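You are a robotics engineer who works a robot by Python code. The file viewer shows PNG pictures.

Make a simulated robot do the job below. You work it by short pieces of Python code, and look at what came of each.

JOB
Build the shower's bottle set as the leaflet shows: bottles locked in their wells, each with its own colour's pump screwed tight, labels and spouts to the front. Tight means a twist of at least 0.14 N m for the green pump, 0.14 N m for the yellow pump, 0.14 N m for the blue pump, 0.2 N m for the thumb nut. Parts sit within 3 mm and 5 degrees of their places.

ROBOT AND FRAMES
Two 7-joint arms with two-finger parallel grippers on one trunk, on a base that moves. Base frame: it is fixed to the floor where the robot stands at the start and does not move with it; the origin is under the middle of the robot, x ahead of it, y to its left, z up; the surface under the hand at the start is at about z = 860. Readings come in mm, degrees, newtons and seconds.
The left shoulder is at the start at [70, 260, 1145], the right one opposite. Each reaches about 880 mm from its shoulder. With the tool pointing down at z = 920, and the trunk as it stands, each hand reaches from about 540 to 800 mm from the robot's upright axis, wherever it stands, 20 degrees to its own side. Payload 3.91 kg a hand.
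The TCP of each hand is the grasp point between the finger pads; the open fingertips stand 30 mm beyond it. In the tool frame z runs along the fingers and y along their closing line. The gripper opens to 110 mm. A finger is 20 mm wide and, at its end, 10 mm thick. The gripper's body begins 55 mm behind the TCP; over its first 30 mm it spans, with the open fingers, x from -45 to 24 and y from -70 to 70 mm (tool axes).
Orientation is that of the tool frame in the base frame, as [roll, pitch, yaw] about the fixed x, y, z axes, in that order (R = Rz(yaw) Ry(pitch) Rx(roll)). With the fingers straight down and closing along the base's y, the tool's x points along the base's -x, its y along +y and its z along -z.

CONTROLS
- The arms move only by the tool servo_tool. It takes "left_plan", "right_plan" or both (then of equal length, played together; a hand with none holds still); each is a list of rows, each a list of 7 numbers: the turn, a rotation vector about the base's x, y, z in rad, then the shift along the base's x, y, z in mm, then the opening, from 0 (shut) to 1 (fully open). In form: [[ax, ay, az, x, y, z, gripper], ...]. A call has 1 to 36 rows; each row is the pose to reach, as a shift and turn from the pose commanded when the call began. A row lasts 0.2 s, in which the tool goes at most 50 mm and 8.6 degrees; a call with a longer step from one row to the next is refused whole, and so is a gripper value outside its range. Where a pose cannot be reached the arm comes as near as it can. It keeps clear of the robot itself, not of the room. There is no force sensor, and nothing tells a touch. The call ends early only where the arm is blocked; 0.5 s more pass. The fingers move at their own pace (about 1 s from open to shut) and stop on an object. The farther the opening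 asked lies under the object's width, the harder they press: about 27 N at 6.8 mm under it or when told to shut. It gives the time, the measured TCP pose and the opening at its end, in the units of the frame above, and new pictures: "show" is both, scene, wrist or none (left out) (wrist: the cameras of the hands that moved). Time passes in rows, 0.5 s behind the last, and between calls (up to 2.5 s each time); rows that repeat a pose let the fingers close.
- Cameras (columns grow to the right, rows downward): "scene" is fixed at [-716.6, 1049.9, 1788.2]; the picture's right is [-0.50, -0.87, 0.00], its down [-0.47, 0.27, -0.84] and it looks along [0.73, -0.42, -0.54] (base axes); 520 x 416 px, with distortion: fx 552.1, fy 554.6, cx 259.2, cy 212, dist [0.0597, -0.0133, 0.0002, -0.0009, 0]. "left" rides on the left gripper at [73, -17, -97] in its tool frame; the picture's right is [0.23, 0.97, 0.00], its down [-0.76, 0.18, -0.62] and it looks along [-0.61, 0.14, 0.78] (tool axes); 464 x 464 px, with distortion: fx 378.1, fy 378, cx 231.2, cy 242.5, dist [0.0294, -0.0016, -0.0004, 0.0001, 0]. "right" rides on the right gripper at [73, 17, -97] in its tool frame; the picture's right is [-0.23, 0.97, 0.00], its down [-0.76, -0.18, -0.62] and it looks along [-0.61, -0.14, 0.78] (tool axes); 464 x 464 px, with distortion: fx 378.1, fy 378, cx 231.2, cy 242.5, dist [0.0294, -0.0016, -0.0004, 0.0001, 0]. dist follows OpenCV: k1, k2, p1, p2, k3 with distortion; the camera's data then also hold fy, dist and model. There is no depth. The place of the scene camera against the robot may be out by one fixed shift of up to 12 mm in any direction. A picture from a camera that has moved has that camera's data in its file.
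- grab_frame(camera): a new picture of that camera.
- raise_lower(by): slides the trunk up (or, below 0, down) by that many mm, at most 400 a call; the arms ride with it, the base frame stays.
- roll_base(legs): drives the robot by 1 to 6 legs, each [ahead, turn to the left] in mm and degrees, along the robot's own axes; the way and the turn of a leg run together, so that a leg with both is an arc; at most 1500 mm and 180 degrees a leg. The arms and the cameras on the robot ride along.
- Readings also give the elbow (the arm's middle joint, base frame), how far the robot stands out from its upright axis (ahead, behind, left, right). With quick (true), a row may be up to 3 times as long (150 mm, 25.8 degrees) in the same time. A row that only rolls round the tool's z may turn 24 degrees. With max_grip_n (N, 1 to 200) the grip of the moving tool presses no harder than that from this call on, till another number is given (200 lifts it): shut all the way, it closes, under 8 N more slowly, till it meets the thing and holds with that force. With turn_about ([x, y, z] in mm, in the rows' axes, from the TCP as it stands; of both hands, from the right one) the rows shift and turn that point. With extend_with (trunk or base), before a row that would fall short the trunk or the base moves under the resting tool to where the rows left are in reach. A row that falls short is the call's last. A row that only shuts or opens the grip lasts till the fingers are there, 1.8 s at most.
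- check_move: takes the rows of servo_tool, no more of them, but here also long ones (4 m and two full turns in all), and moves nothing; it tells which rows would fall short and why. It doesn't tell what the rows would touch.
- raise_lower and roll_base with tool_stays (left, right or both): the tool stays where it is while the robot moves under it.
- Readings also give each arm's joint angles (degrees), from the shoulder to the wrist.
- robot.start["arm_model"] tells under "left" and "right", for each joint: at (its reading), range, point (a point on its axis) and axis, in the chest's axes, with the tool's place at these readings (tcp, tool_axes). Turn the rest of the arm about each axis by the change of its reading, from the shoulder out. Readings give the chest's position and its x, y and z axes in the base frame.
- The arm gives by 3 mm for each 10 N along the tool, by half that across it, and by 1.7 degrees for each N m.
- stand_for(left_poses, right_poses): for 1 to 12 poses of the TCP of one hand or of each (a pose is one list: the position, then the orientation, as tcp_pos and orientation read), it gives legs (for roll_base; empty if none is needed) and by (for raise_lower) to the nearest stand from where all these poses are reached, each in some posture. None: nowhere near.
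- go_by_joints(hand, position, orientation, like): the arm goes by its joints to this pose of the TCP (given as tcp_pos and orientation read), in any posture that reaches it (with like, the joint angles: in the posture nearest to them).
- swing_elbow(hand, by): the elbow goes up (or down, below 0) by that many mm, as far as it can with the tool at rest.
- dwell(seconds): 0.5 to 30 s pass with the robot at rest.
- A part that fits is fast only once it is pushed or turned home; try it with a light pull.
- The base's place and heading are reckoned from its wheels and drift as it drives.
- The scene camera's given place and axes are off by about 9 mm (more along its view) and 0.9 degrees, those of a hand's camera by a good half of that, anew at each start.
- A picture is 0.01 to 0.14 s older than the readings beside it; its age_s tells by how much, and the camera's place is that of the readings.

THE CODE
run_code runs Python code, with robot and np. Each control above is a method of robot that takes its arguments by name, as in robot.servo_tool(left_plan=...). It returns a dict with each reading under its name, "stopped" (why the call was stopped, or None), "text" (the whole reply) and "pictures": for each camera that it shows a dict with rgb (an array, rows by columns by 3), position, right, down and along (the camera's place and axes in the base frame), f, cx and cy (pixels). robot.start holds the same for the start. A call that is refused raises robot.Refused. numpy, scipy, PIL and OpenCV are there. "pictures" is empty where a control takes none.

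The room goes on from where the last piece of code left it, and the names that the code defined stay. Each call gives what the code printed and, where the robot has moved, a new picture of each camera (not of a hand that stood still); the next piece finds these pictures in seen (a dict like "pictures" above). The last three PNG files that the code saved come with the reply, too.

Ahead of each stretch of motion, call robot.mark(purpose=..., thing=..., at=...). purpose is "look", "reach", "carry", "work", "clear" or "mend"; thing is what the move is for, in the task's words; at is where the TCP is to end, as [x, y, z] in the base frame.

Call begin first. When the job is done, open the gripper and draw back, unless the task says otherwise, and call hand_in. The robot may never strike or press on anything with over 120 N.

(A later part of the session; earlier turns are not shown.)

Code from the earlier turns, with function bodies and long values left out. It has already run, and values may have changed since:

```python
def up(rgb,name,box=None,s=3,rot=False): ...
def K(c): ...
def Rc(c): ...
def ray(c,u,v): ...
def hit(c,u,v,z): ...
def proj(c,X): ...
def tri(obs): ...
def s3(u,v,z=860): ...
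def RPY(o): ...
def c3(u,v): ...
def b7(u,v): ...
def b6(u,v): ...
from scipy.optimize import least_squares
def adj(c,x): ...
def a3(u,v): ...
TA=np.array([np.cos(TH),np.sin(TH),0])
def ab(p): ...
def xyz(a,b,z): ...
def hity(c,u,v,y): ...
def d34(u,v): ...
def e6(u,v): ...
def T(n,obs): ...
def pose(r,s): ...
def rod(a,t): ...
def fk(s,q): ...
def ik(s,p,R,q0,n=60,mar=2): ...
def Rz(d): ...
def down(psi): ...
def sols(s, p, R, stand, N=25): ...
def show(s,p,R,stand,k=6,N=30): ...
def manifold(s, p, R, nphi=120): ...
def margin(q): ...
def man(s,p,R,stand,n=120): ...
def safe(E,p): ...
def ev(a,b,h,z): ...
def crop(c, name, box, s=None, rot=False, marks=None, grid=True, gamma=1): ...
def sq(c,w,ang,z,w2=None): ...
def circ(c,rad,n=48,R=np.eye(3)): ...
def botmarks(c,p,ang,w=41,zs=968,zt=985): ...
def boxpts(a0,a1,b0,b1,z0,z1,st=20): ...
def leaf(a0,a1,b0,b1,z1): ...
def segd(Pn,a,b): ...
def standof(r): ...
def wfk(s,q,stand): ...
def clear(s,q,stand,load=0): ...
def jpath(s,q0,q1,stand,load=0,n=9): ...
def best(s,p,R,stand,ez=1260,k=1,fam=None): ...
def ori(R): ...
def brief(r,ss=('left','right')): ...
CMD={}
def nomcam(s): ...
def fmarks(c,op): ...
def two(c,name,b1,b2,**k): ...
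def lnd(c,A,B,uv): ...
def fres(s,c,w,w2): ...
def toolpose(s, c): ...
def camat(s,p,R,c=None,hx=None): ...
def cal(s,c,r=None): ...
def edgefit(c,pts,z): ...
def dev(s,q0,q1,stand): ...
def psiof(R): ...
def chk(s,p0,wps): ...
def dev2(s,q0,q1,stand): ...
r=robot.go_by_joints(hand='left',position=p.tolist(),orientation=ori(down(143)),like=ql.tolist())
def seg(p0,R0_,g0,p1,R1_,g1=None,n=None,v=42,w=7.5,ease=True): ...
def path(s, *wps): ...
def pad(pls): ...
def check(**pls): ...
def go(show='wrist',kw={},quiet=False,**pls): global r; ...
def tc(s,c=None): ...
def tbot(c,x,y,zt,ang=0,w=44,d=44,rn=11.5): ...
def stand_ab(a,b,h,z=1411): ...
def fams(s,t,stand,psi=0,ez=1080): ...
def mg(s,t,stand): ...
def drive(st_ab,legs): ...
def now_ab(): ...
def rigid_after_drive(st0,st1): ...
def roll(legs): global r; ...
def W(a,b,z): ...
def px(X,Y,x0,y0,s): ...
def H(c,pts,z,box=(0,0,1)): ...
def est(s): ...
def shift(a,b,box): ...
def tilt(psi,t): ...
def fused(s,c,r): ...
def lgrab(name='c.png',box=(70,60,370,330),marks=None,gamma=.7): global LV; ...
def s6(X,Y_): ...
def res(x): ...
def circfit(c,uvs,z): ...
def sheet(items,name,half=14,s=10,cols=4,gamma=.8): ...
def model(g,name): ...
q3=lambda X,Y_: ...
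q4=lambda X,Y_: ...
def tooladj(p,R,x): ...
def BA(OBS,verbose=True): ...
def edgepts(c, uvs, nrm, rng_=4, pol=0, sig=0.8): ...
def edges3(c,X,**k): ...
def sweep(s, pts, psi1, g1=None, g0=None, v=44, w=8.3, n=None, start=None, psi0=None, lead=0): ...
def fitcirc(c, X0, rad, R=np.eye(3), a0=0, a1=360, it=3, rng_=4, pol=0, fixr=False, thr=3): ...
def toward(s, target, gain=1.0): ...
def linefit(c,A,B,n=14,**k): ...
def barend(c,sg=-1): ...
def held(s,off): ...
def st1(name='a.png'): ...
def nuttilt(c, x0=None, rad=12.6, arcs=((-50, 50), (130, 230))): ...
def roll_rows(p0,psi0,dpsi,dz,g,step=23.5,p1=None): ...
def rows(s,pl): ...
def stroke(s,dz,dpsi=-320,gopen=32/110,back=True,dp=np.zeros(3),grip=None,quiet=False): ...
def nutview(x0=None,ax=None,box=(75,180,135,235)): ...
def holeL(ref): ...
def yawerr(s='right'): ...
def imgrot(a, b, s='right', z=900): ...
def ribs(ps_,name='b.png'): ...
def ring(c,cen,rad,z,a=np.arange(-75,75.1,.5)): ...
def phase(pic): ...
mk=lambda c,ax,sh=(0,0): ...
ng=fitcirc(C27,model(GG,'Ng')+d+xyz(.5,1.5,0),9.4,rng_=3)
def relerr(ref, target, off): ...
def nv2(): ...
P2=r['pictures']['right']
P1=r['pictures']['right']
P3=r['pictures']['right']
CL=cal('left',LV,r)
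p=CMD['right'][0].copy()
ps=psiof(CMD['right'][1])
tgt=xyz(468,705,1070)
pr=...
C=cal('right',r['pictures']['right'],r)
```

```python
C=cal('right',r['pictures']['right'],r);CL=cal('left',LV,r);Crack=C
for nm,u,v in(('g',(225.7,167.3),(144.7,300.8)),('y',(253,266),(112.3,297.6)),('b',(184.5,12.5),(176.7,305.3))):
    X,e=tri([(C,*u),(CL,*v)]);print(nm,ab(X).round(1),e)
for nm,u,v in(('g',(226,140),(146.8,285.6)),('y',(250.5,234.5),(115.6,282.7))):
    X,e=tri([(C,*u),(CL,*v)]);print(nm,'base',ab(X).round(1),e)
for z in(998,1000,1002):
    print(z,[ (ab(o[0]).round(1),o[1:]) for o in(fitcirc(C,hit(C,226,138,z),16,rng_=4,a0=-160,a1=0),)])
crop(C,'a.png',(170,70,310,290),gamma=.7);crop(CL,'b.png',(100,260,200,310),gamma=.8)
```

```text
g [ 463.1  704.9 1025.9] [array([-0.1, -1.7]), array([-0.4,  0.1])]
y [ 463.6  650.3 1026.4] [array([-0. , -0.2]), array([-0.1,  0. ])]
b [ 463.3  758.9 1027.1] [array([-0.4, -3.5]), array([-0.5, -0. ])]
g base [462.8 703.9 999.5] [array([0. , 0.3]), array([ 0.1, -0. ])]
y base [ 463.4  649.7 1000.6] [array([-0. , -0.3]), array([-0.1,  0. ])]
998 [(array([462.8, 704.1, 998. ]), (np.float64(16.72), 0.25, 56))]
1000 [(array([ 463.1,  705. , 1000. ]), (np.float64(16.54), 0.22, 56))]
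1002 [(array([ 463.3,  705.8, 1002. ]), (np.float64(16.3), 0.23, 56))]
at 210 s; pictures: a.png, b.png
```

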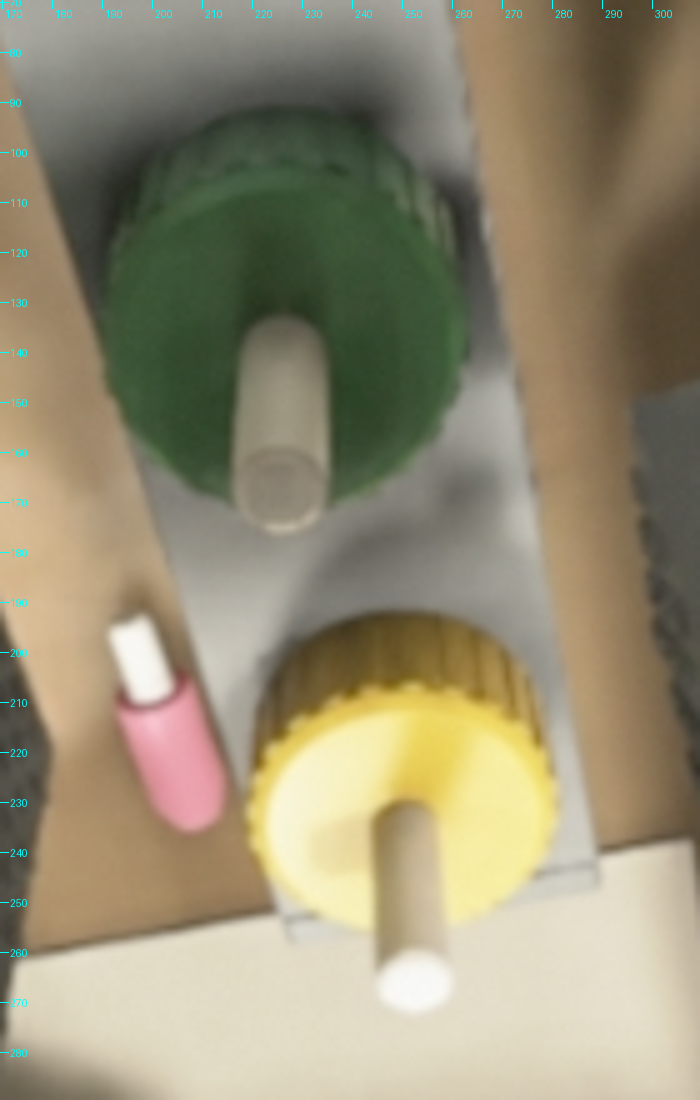

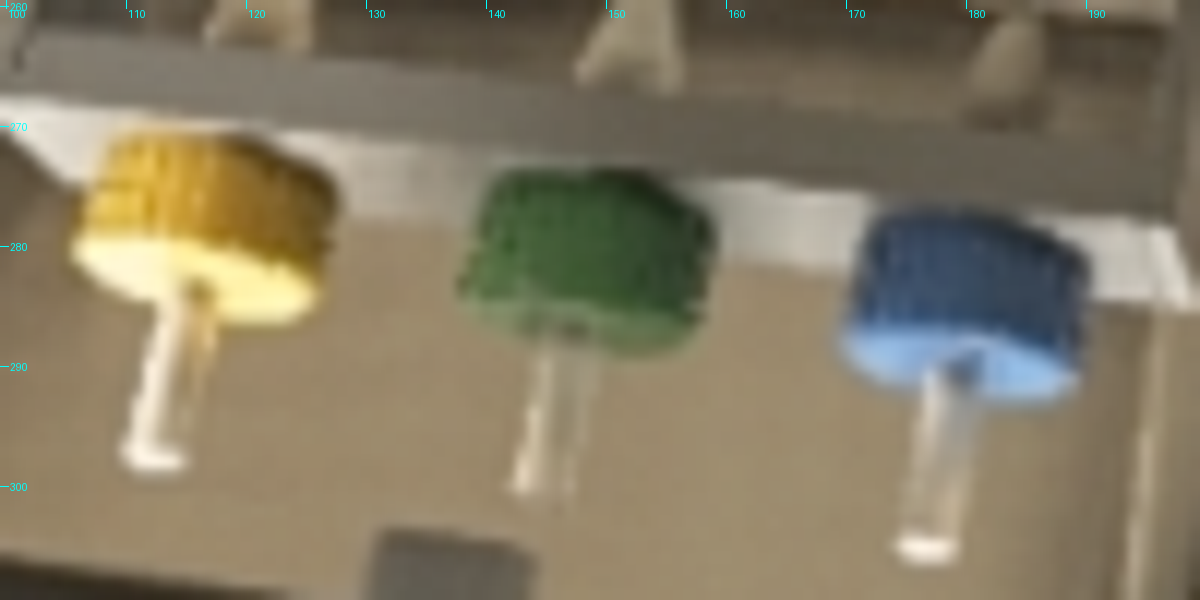

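```python
G0=xyz(463.1,704.9,1000)
for zb in (982,):
    crop(C,'a.png',(170,70,310,290),gamma=.7,marks=[proj(C,circ(G0,16.4)),proj(C,circ(G0+[0,0,zb-1000],16.4)),proj(C,circ(G0+[0,0,26],3.75)),proj(C,circ(xyz(463.6,650.2,1000),16.4)),proj(C,circ(xyz(463.6,650.2,zb),16.4))])
    crop(CL,'b.png',(100,200,200,310),gamma=.8,marks=[proj(CL,circ(G0,16.4)),proj(CL,circ(G0+[0,0,zb-1000],16.4))]+[proj(CL,xyz(463.6,650.2,z)) for z in range(880,1000,10)])
S=seen['scene'];print(S.keys())
Sx=robot.grab_frame(camera='scene')['pictures']['scene'];crop(Sx,'c.png',(85,235,185,345),gamma=.8)
```

```text
dict_keys(['position', 'right', 'down', 'along', 'f', 'cx', 'cy', 'fy', 'dist', 'model', 'age_s', 'rgb'])
at 210 s; pictures: a.png, b.png, c.png
```

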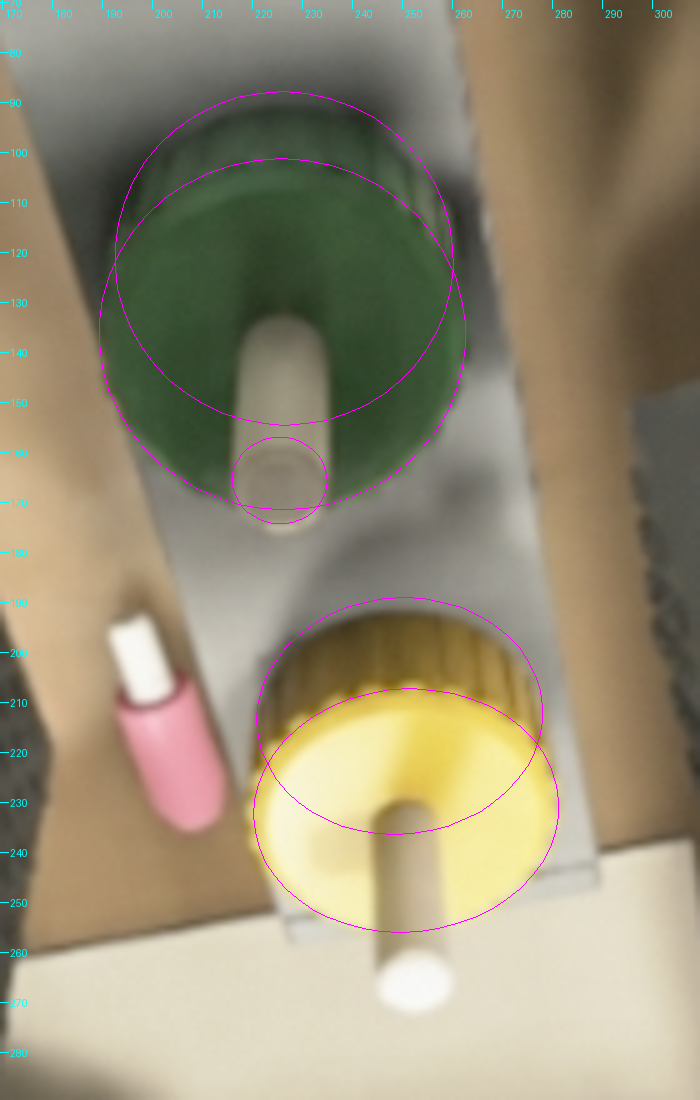

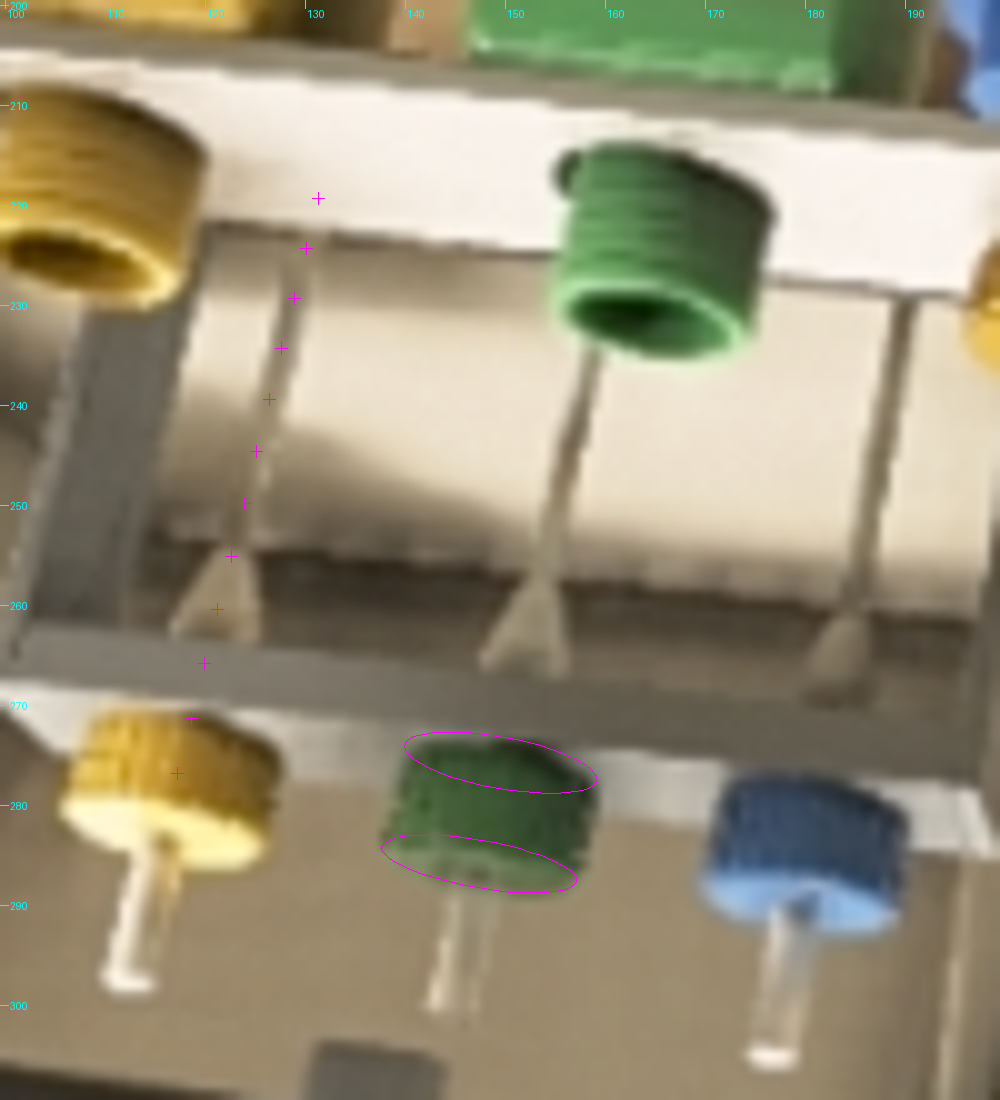

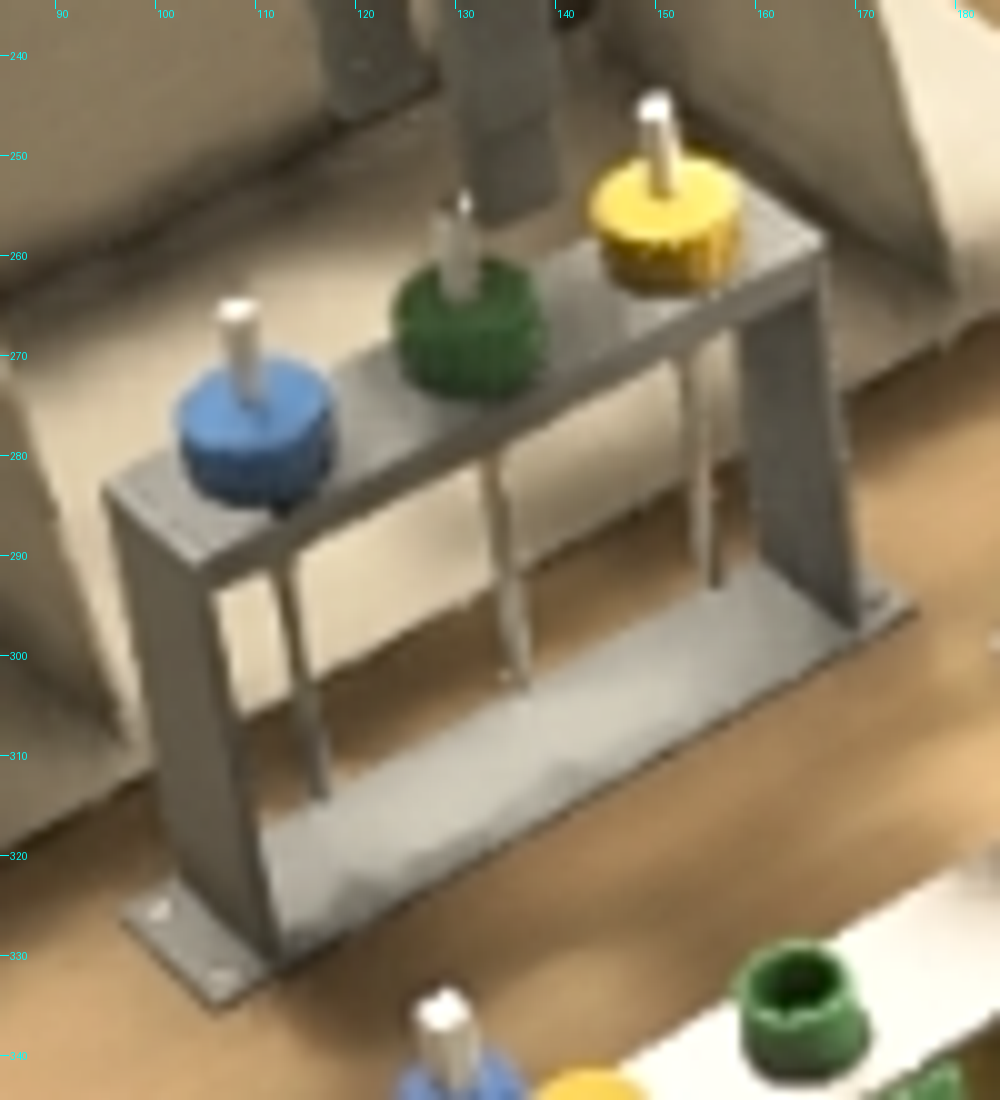

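```python
G0=xyz(463.0,704.4,1000)
t=toward('right',G0+[0,0,17.5]);t2=G0+[0,0,17.5];t=t2+(t-t2)*.7;print(t-t2)
go(right=path('right',dict(p=np.r_[t[:2],1052],n=2,g=45/110),dict(p=t,n=3)))
def pumpin(zt=17.5,name='a.png',show=True):
    c=tc('right',r['pictures']['right'])
    X0=np.array([0,0,zt-26.]);o=fitcirc(c,X0,3.75,rng_=6,fixr=False,a0=90,a1=270);
    o2=fitcirc(c,[o[0][0],o[0][1],zt],16.4,rng_=4,a0=120,a1=240,fixr=True)
    print('stem top',o,'collar',o2)
    if show: crop(c,name,(170,130,300,290),gamma=.7,marks=[proj(c,circ(o[0],o[1])),proj(c,circ(o2[0],16.4))])
    return o,o2
pumpin();lgrab('c.png',box=(100,240,200,340))
```

```text
[1.02 2.15 0.6 ]
right [ 289.9  791.7 1017.2] ab [ 463.   704.6 1017.2] psi -76.7 tz [-0.002, -0.006, -1.0] open 45.0 q [90.0, 28.7, -124.6, 64.4, -58.2, 14.3, -85.2] elb [ 401.  500. 1398.]
t 211.2 stand [-265.2  349.3   68.4 1412. ]
  err right [-1.  -2.  -0.9] [-0.34  0.13  0.1 ]
stem top (array([ 0.08,  0.69, -8.5 ]), np.float64(3.67), 0.07, 59) collar (array([ 1.38,  0.27, 17.5 ]), 16.4, 0.23, 44)
at 211 s; pictures: scene, right, a.png, c.png
```

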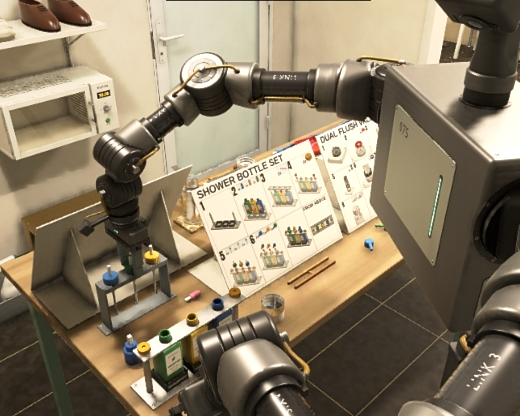

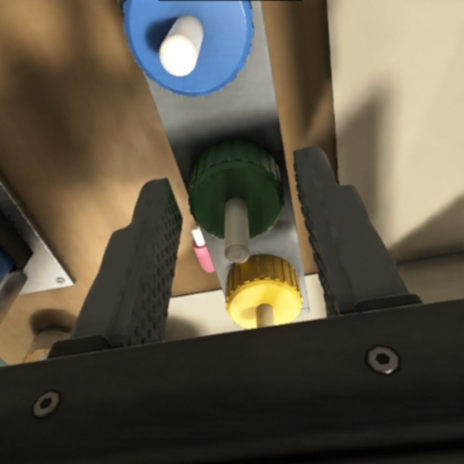

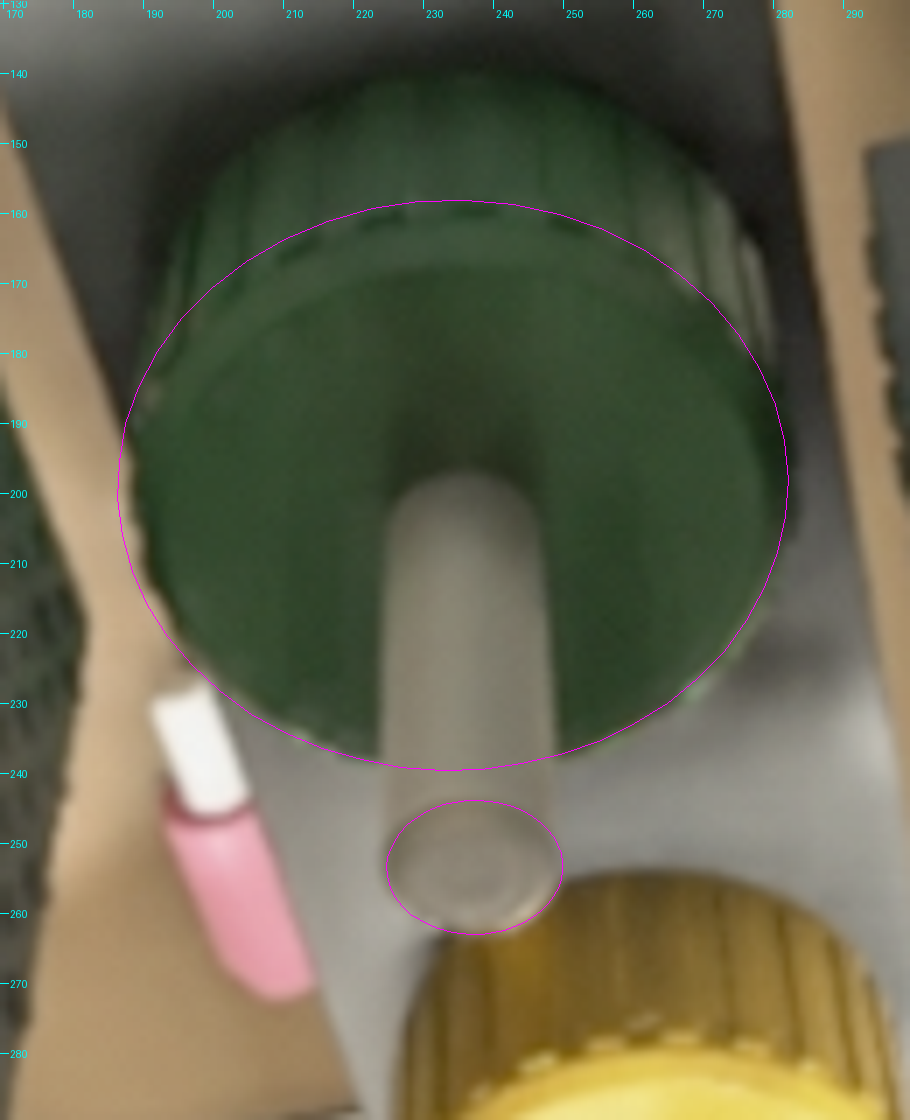

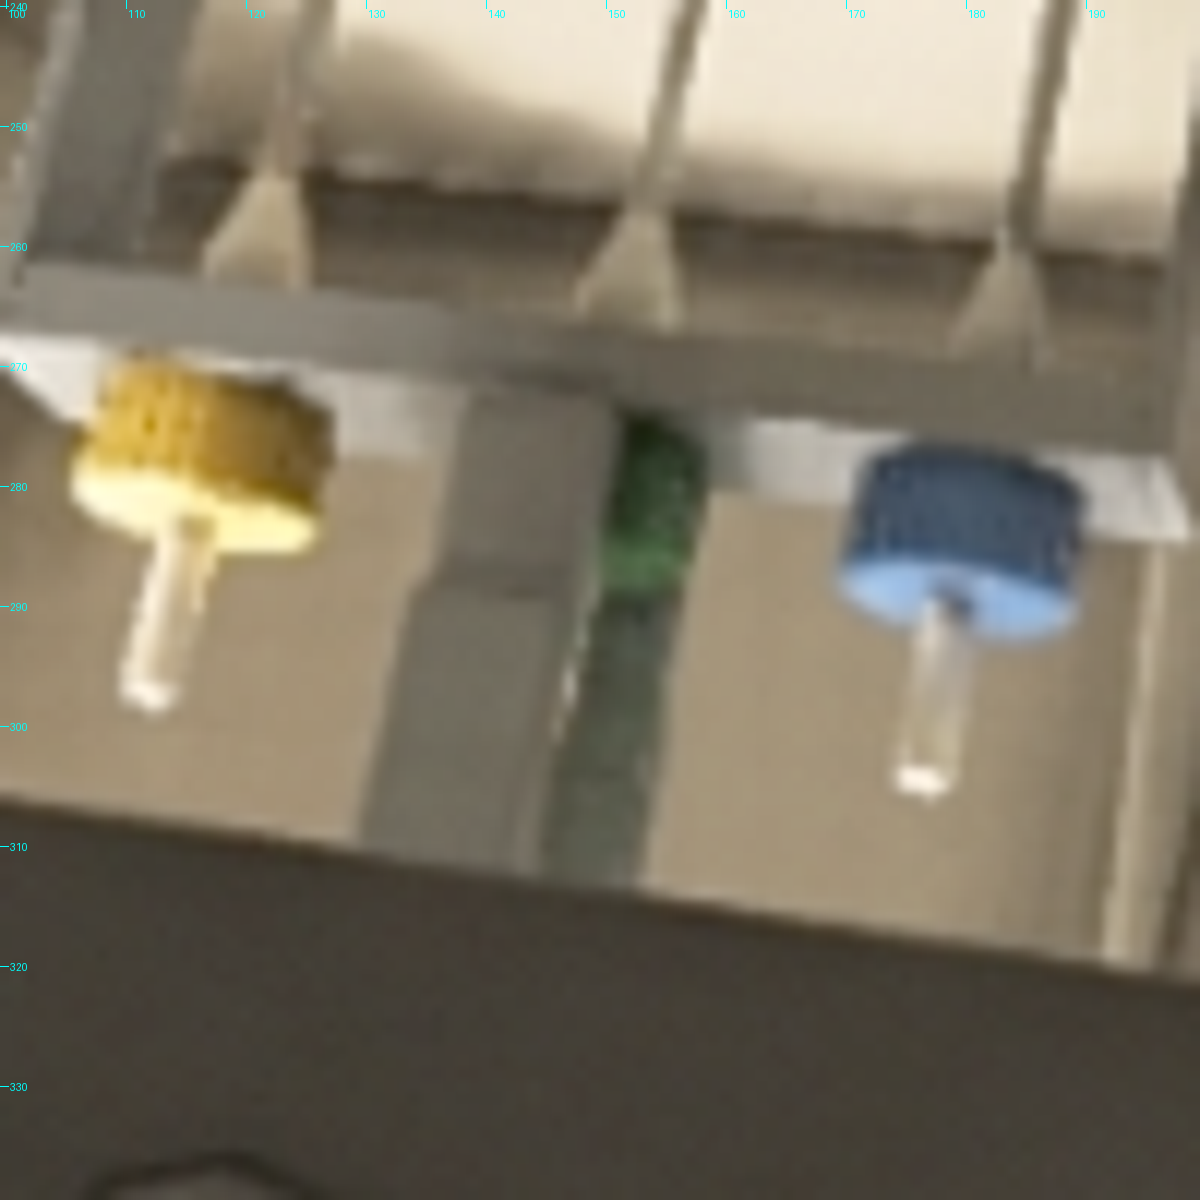

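```python
def hita(c,u,v,a):
    d=ray(c,u,v);p=np.array(c['position']);return ab(p+d*(a-p@TA)/(d@TA))
CL=cal('left',LV,r)
print('finger edges',hita(CL,137.2,280,430.5),hita(CL,149.7,280,430.5),'tip',hita(CL,144,272.5,430.5))
print('yellow stem',hita(CL,112.2,297.6,463.5),'blue',hita(CL,176.5,304.9,463.3))
c=tc('right',r['pictures']['right'])
for zt in (16,17.5,19):
    o=fitcirc(c,hit(c,237,253.5,zt-26),3.7,rng_=3,a0=90,a1=270)
    ob=fitcirc(c,hit(c,235.5,205.5,zt),3.7,rng_=3,a0=-70,a1=70,fixr=True)
    Pq=[(189,199),(191,214),(203,229.5),(215,235.5),(255,237),(269,229),(280,213),(283,201),(274,176),(251,161.3),(237,159),(224,160),(212,165),(199,176),(191.5,186)]
    Q=np.array([hit(c,*q,zt+1.2)[:2] for q in Pq]);f=least_squares(lambda x:np.linalg.norm(Q-x[:2],axis=1)-x[2],[0,0,16])
    print(zt,o[:2],ob[:2],f.x.round(2))
C=cal('right',r['pictures']['right'],r)
for u,v in(((225.7,167.3),(237,253.5)),((184.5,12.5),(178,57))):
    print(ab(tri([(Crack,*u),(C,*v)])[0]))
```

```text
finger edges [ 430.5   695.84 1000.96] [430.5  715.88 998.66] tip [430.5  704.12 987.25]
yellow stem [ 463.5   650.92 1026.89] blue [ 463.3   759.96 1026.88]
16 (array([  1.33,   0.95, -10.  ]), np.float64(3.61)) (array([ 0.4 ,  0.58, 16.  ]), 3.7) [ 1.08  0.81 16.24]
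17.5 (array([ 0.09,  0.69, -8.5 ]), np.float64(3.68)) (array([-0.49,  0.38, 17.5 ]), 3.7) [ 0.14  0.61 16.46]
19 (array([-1.16,  0.43, -7.  ]), np.float64(3.75)) (array([-1.39,  0.18, 19.  ]), 3.7) [-0.8   0.42 16.68]
[ 463.14  703.43 1024.49]
[ 461.94  757.07 1018.24]
at 211 s; pictures: none, as the robot has not moved
```

```python
p=CMD['right'][0].copy();ps=psiof(CMD['right'][1]);print(ps)
NG=ng[0].copy()
tg=NG+[0,0,1132-NG[2]]+np.array([1,2.5,0])
pr=[(p,down(ps),0)]
up=[(p+[0,0,z],down(ps+k*7.5),0) for k,z in enumerate((6,22,52,88,116))]
pr+=up+sweep('right',[p+[0,0,128]+(tg-p)*[.25,.25,0],tg],28,g0=0,start=up[-1][0],psi0=ps+30,w=8.4)
print(len(pr),check(right=pr))
robot.mark(purpose='carry',thing='green pump into the green bottle',at=list(NG+[0,0,22]))
go(right=pr,kw=dict(max_grip_n=15))
pumpin();lgrab('c.png',box=(100,190,240,400))
```

```text
-76.80000000000003
16 every row is in reach
right [  56.2  806.7 1133.5] ab [ 238.9  772.6 1133.5] psi 28.4 tz [-0.004, 0.008, -1.0] open 32.5 q [107.1, 12.5, -123.5, 94.5, -58.9, 14.2, -148.9] elb [ 329.  577. 1506.]
t 215.7 stand [-266.3  349.5   68.4 1412.6]
  err right [-1.4 -2.1  1.5] [0.44 0.24 0.4 ]
stem top (array([ 0.03, -0.3 , -8.5 ]), np.float64(3.24), 0.08, 49) collar (array([ 0.74, -0.44, 17.5 ]), 16.4, 0.12, 40)
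at 216 s; pictures: scene, right, a.png, c.png
```

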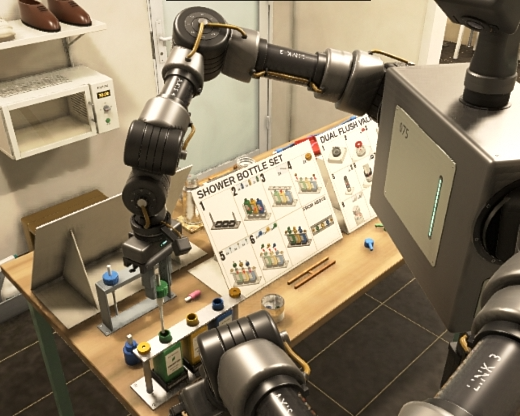

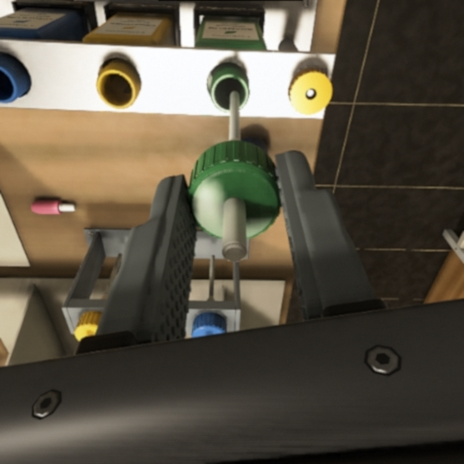

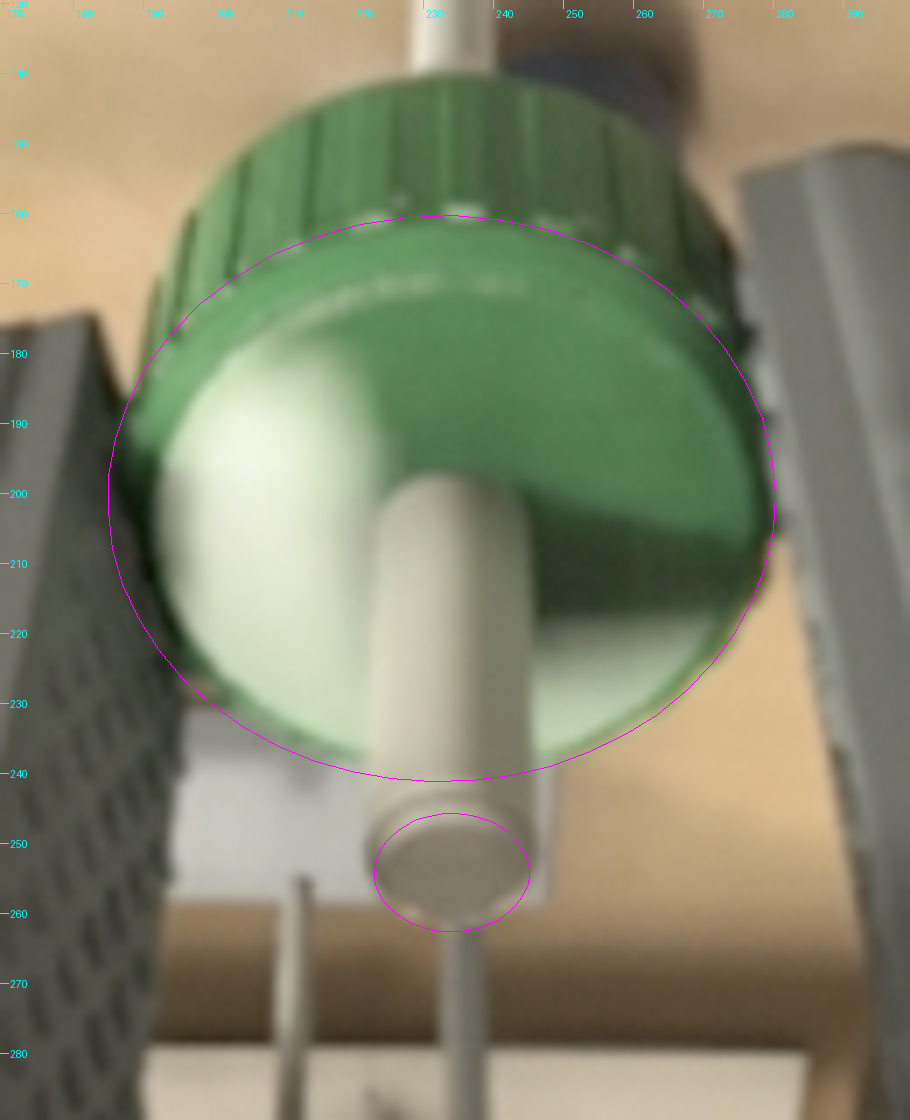

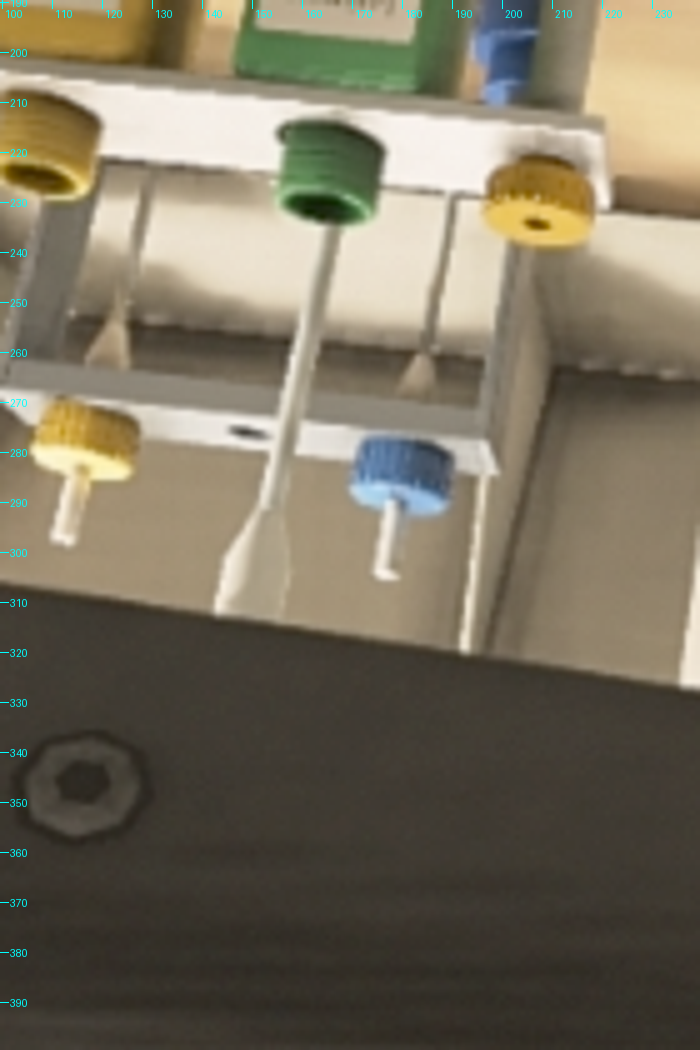

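```python
C=cal('right',r['pictures']['right'],r);CL=cal('left',LV,r);c=tc('right',r['pictures']['right'])
pT,RT=fused('right',r['pictures']['right'],r)
ax=[pT+RT@np.array([0,0,z]) for z in range(60,141,10)]
crop(C,'a.png',(195,50,275,150),gamma=.8,marks=[proj(C,x) for x in ax]);crop(CL,'b.png',(125,205,205,315),gamma=.9,marks=[proj(CL,x) for x in ax])
print(fitcirc(C,NG,9.45,rng_=4,a0=100,a1=380))
```

```text
(array([ 56.65, 805.82, 991.2 ]), np.float64(9.33), 0.0, 60)
at 216 s; pictures: a.png, b.png
```

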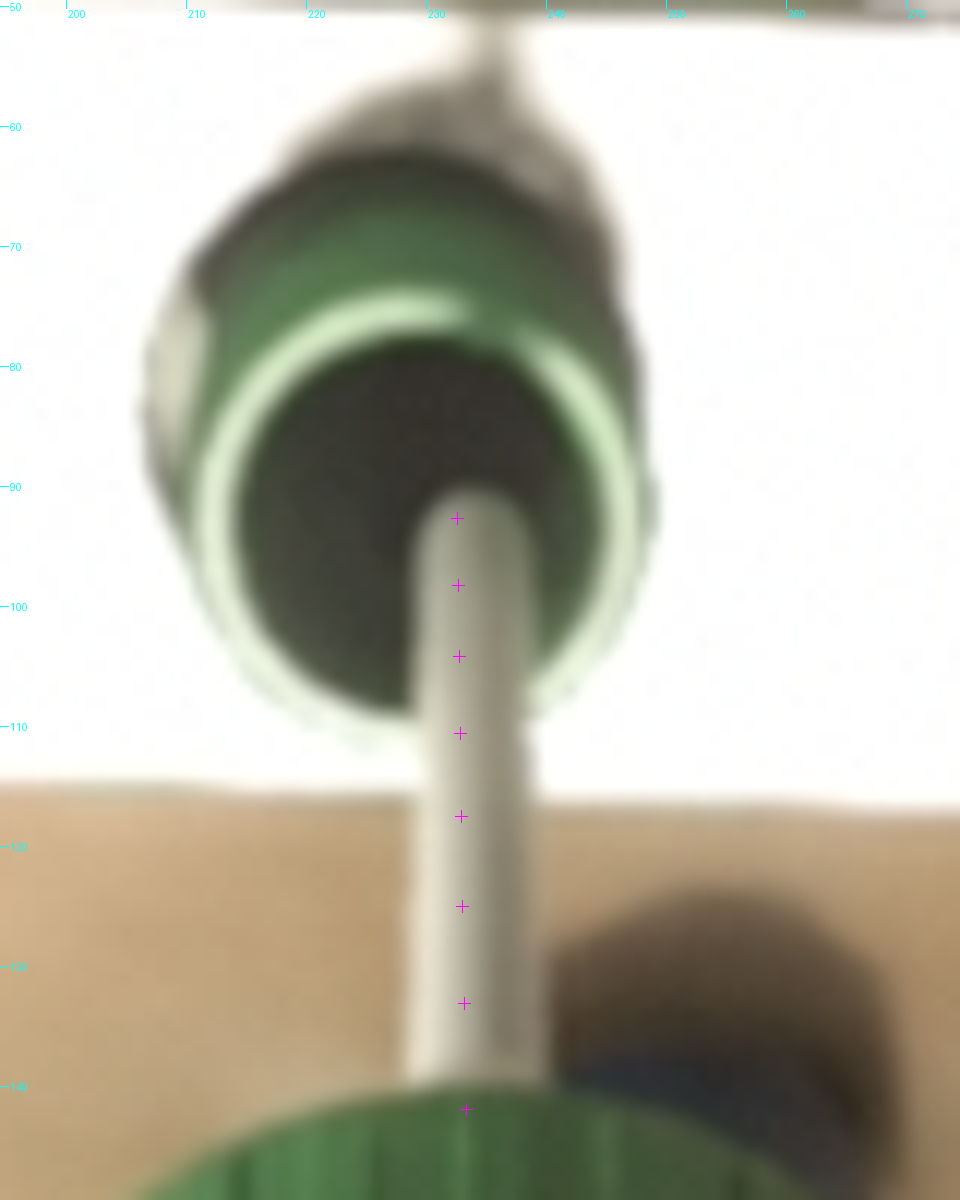

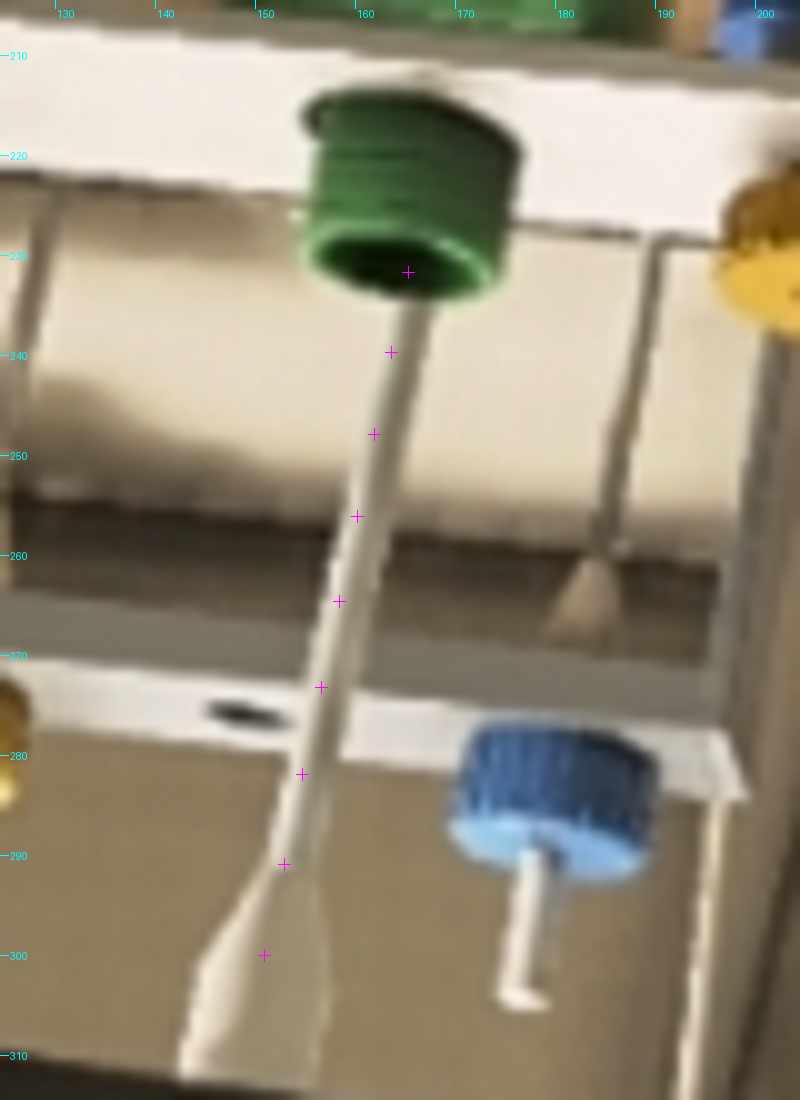

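```python
X,e=tri([(C,234,94.5),(CL,166.2,234.7)]);print('tip',ab(X),e,'in tool',RT.T@(X-pT))
o=fitcirc(C,NG,9.45,rng_=4,a0=100,a1=380,fixr=True);NGm=o[0];print(ab(NGm),ab(pT))
NY=fitcirc(C,xyz(239,704.5,991.2),9.45,rng_=5);NBl=fitcirc(C,xyz(239.5,635,991.2),9.45,rng_=5);print(ab(NY[0]),NY[1:],ab(NBl[0]),NBl[1:])
PB=np.array([-.3,0,33.])
t=CMD['right'][0]+(np.r_[NGm[:2],0]-np.r_[(pT+RT@PB)[:2],0]);t[2]=1040;print(t-CMD['right'][0])
p=CMD['right'][0]
go(right=path('right',dict(p=np.r_[t[:2],1118],n=2),dict(p=t,n=5)))
def pumperr(ref,target,name='a.png'):
    C=cal('right',r['pictures']['right'],r);o=fitcirc(C,ref,9.45,rng_=5);e=o[0]-ref;h=held('right',PB)-e;print('ref shift',ab(e),o[1:],'held-target',ab(h-target))
    crop(C,name,(170,80,300,290),gamma=.7,marks=[proj(C,circ(target+e,11.5)),proj(C,circ(h+e,16.2))]);return h-target
eP=pumperr(NY[0],NGm);lgrab('c.png',box=(120,200,220,320))
```

```text
tip [238.   774.63 996.62] [array([0.7, 0.3]), array([-0.3, -0.1])] in tool [ -0.37   1.15 136.61]
[239.21 771.67 991.2 ] [ 238.24  772.44 1133.22]
[239.39 703.83 991.2 ] (np.float64(9.3), 0.05, 60) [239.07 634.27 991.2 ] (np.float64(9.67), 0.16, 38)
[  0.97  -0.89 -92.  ]
right [  56.5  806.7 1039.6] ab [ 239.2  772.5 1039.6] psi 28.4 tz [-0.004, 0.008, -1.0] open 32.5 q [97.2, 10.1, -128.4, 88.3, -52.7, 7.9, -151.4] elb [ 325.  596. 1440.]
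t 217.6 stand [-266.6  349.9   68.4 1413.1]
  err right [-2.1 -1.2 -0.4] [0.44 0.24 0.4 ]
ref shift [ 0.27 -0.11  0.  ] (np.float64(9.43), 0.05, 60) held-target [-0.24  1.42 15.44]
at 218 s; pictures: scene, right, a.png, c.png
```

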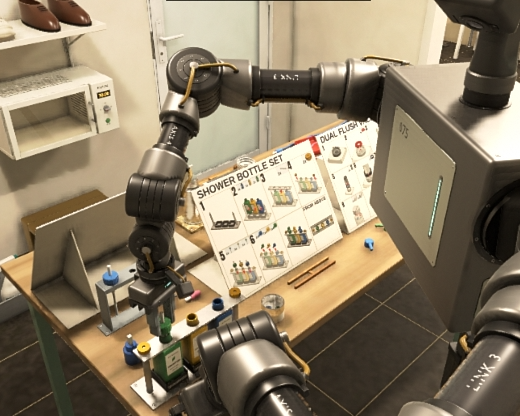

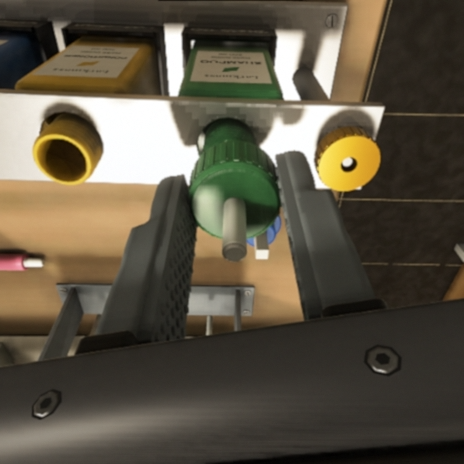

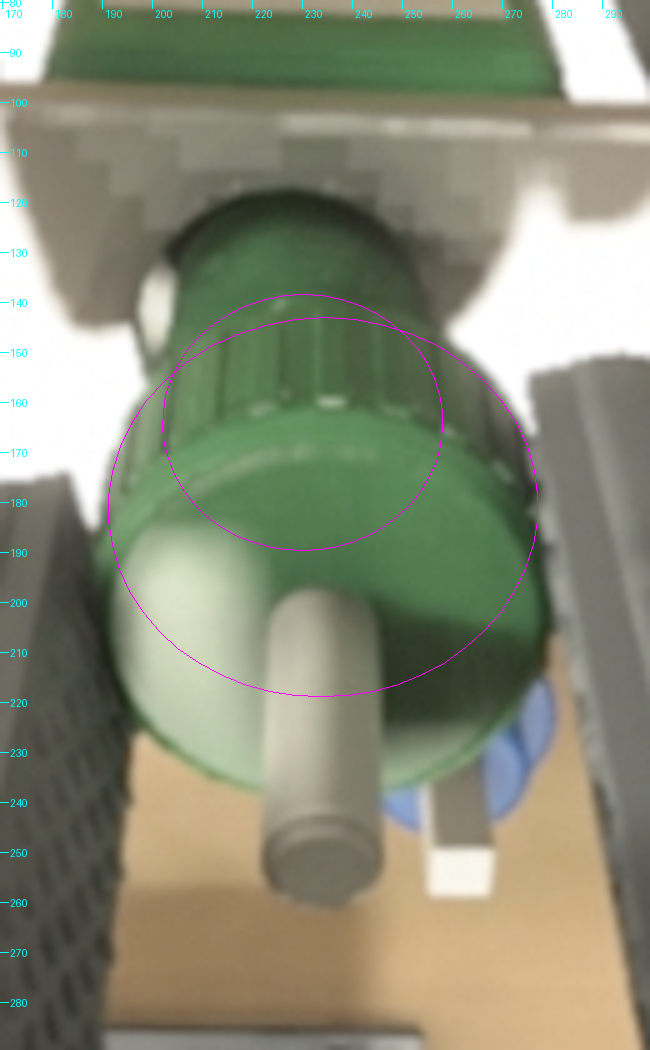

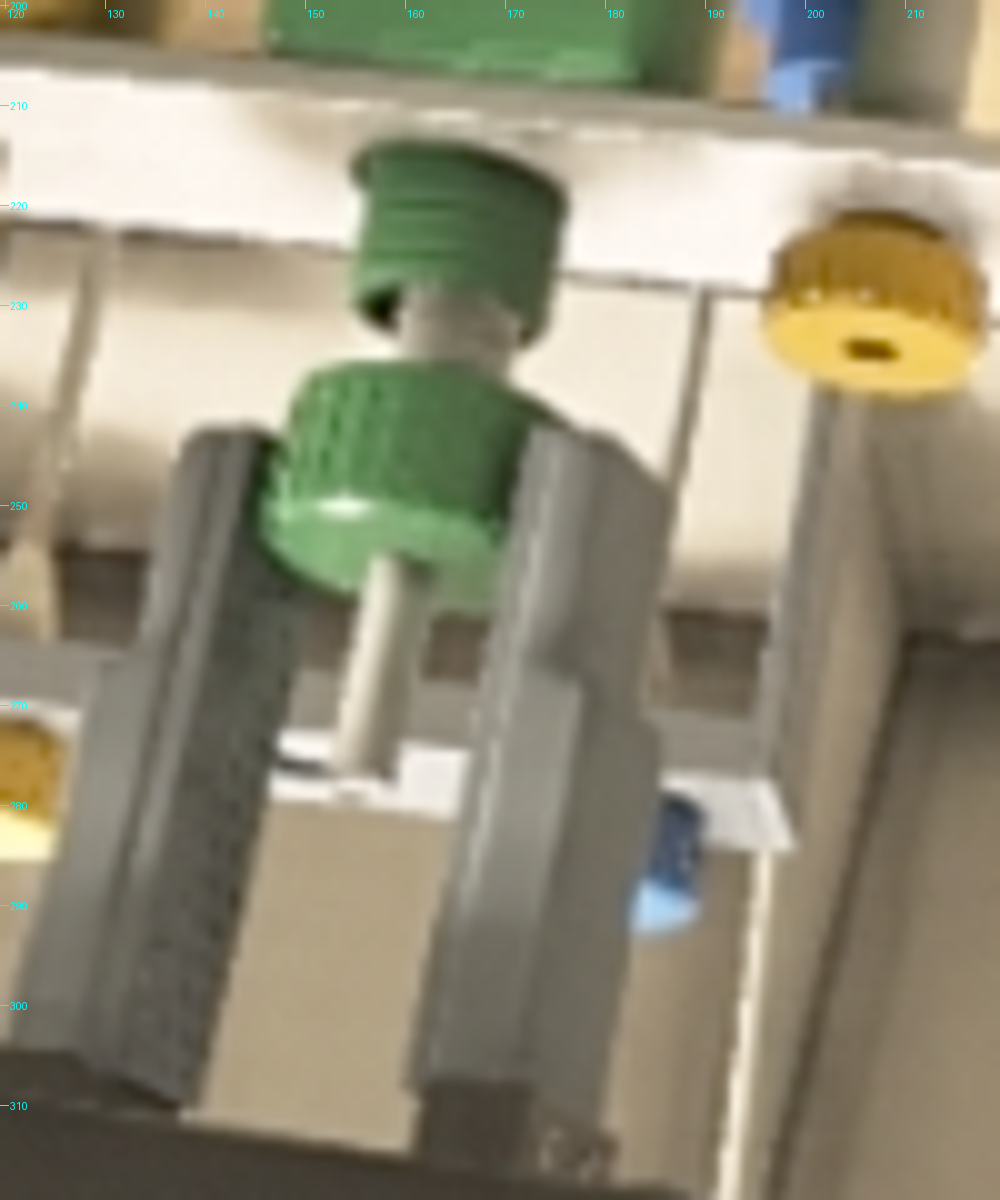

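```python
PB=np.array([-.3,0,35.5])
p=CMD['right'][0].copy();d_=-eP*[1,1,0]
Lh=LV
go(right=path('right',dict(p=p+d_+[0,0,-9],n=2),dict(p=np.r_[(p+d_)[:2],1019.5],n=3)))
eP=pumperr(NY[0],NGm);lgrab('c.png',box=(120,200,220,320));pumpin(name='b.png')
def zleft(u,v,a=239.2):
    return hita(cal('left',LV,r),u,v,a).round(1)
```

```text
right [  57.6  805.1 1022. ] ab [ 239.9  770.7 1022. ] psi 28.3 tz [-0.004, 0.008, -1.0] open 32.6 q [95.2, 9.8, -129.1, 87.0, -51.7, 6.8, -152.1] elb [ 322.  596. 1428.]
t 219.1 stand [-267.   349.3   68.4 1413. ]
  err right [-1.5 -1.5  2.5] [0.44 0.24 0.3 ]
ref shift [0.03 1.08 0.  ] (np.float64(9.35), 0.06, 60) held-target [ 0.21 -1.46 -5.16]
stem top (array([ 0.95,  0.27, -8.5 ]), np.float64(3.68), 0.04, 60) collar (array([ 0.88,  0.28, 17.5 ]), 16.4, 0.04, 38)
at 219 s; pictures: scene, right, a.png, c.png, b.png
```

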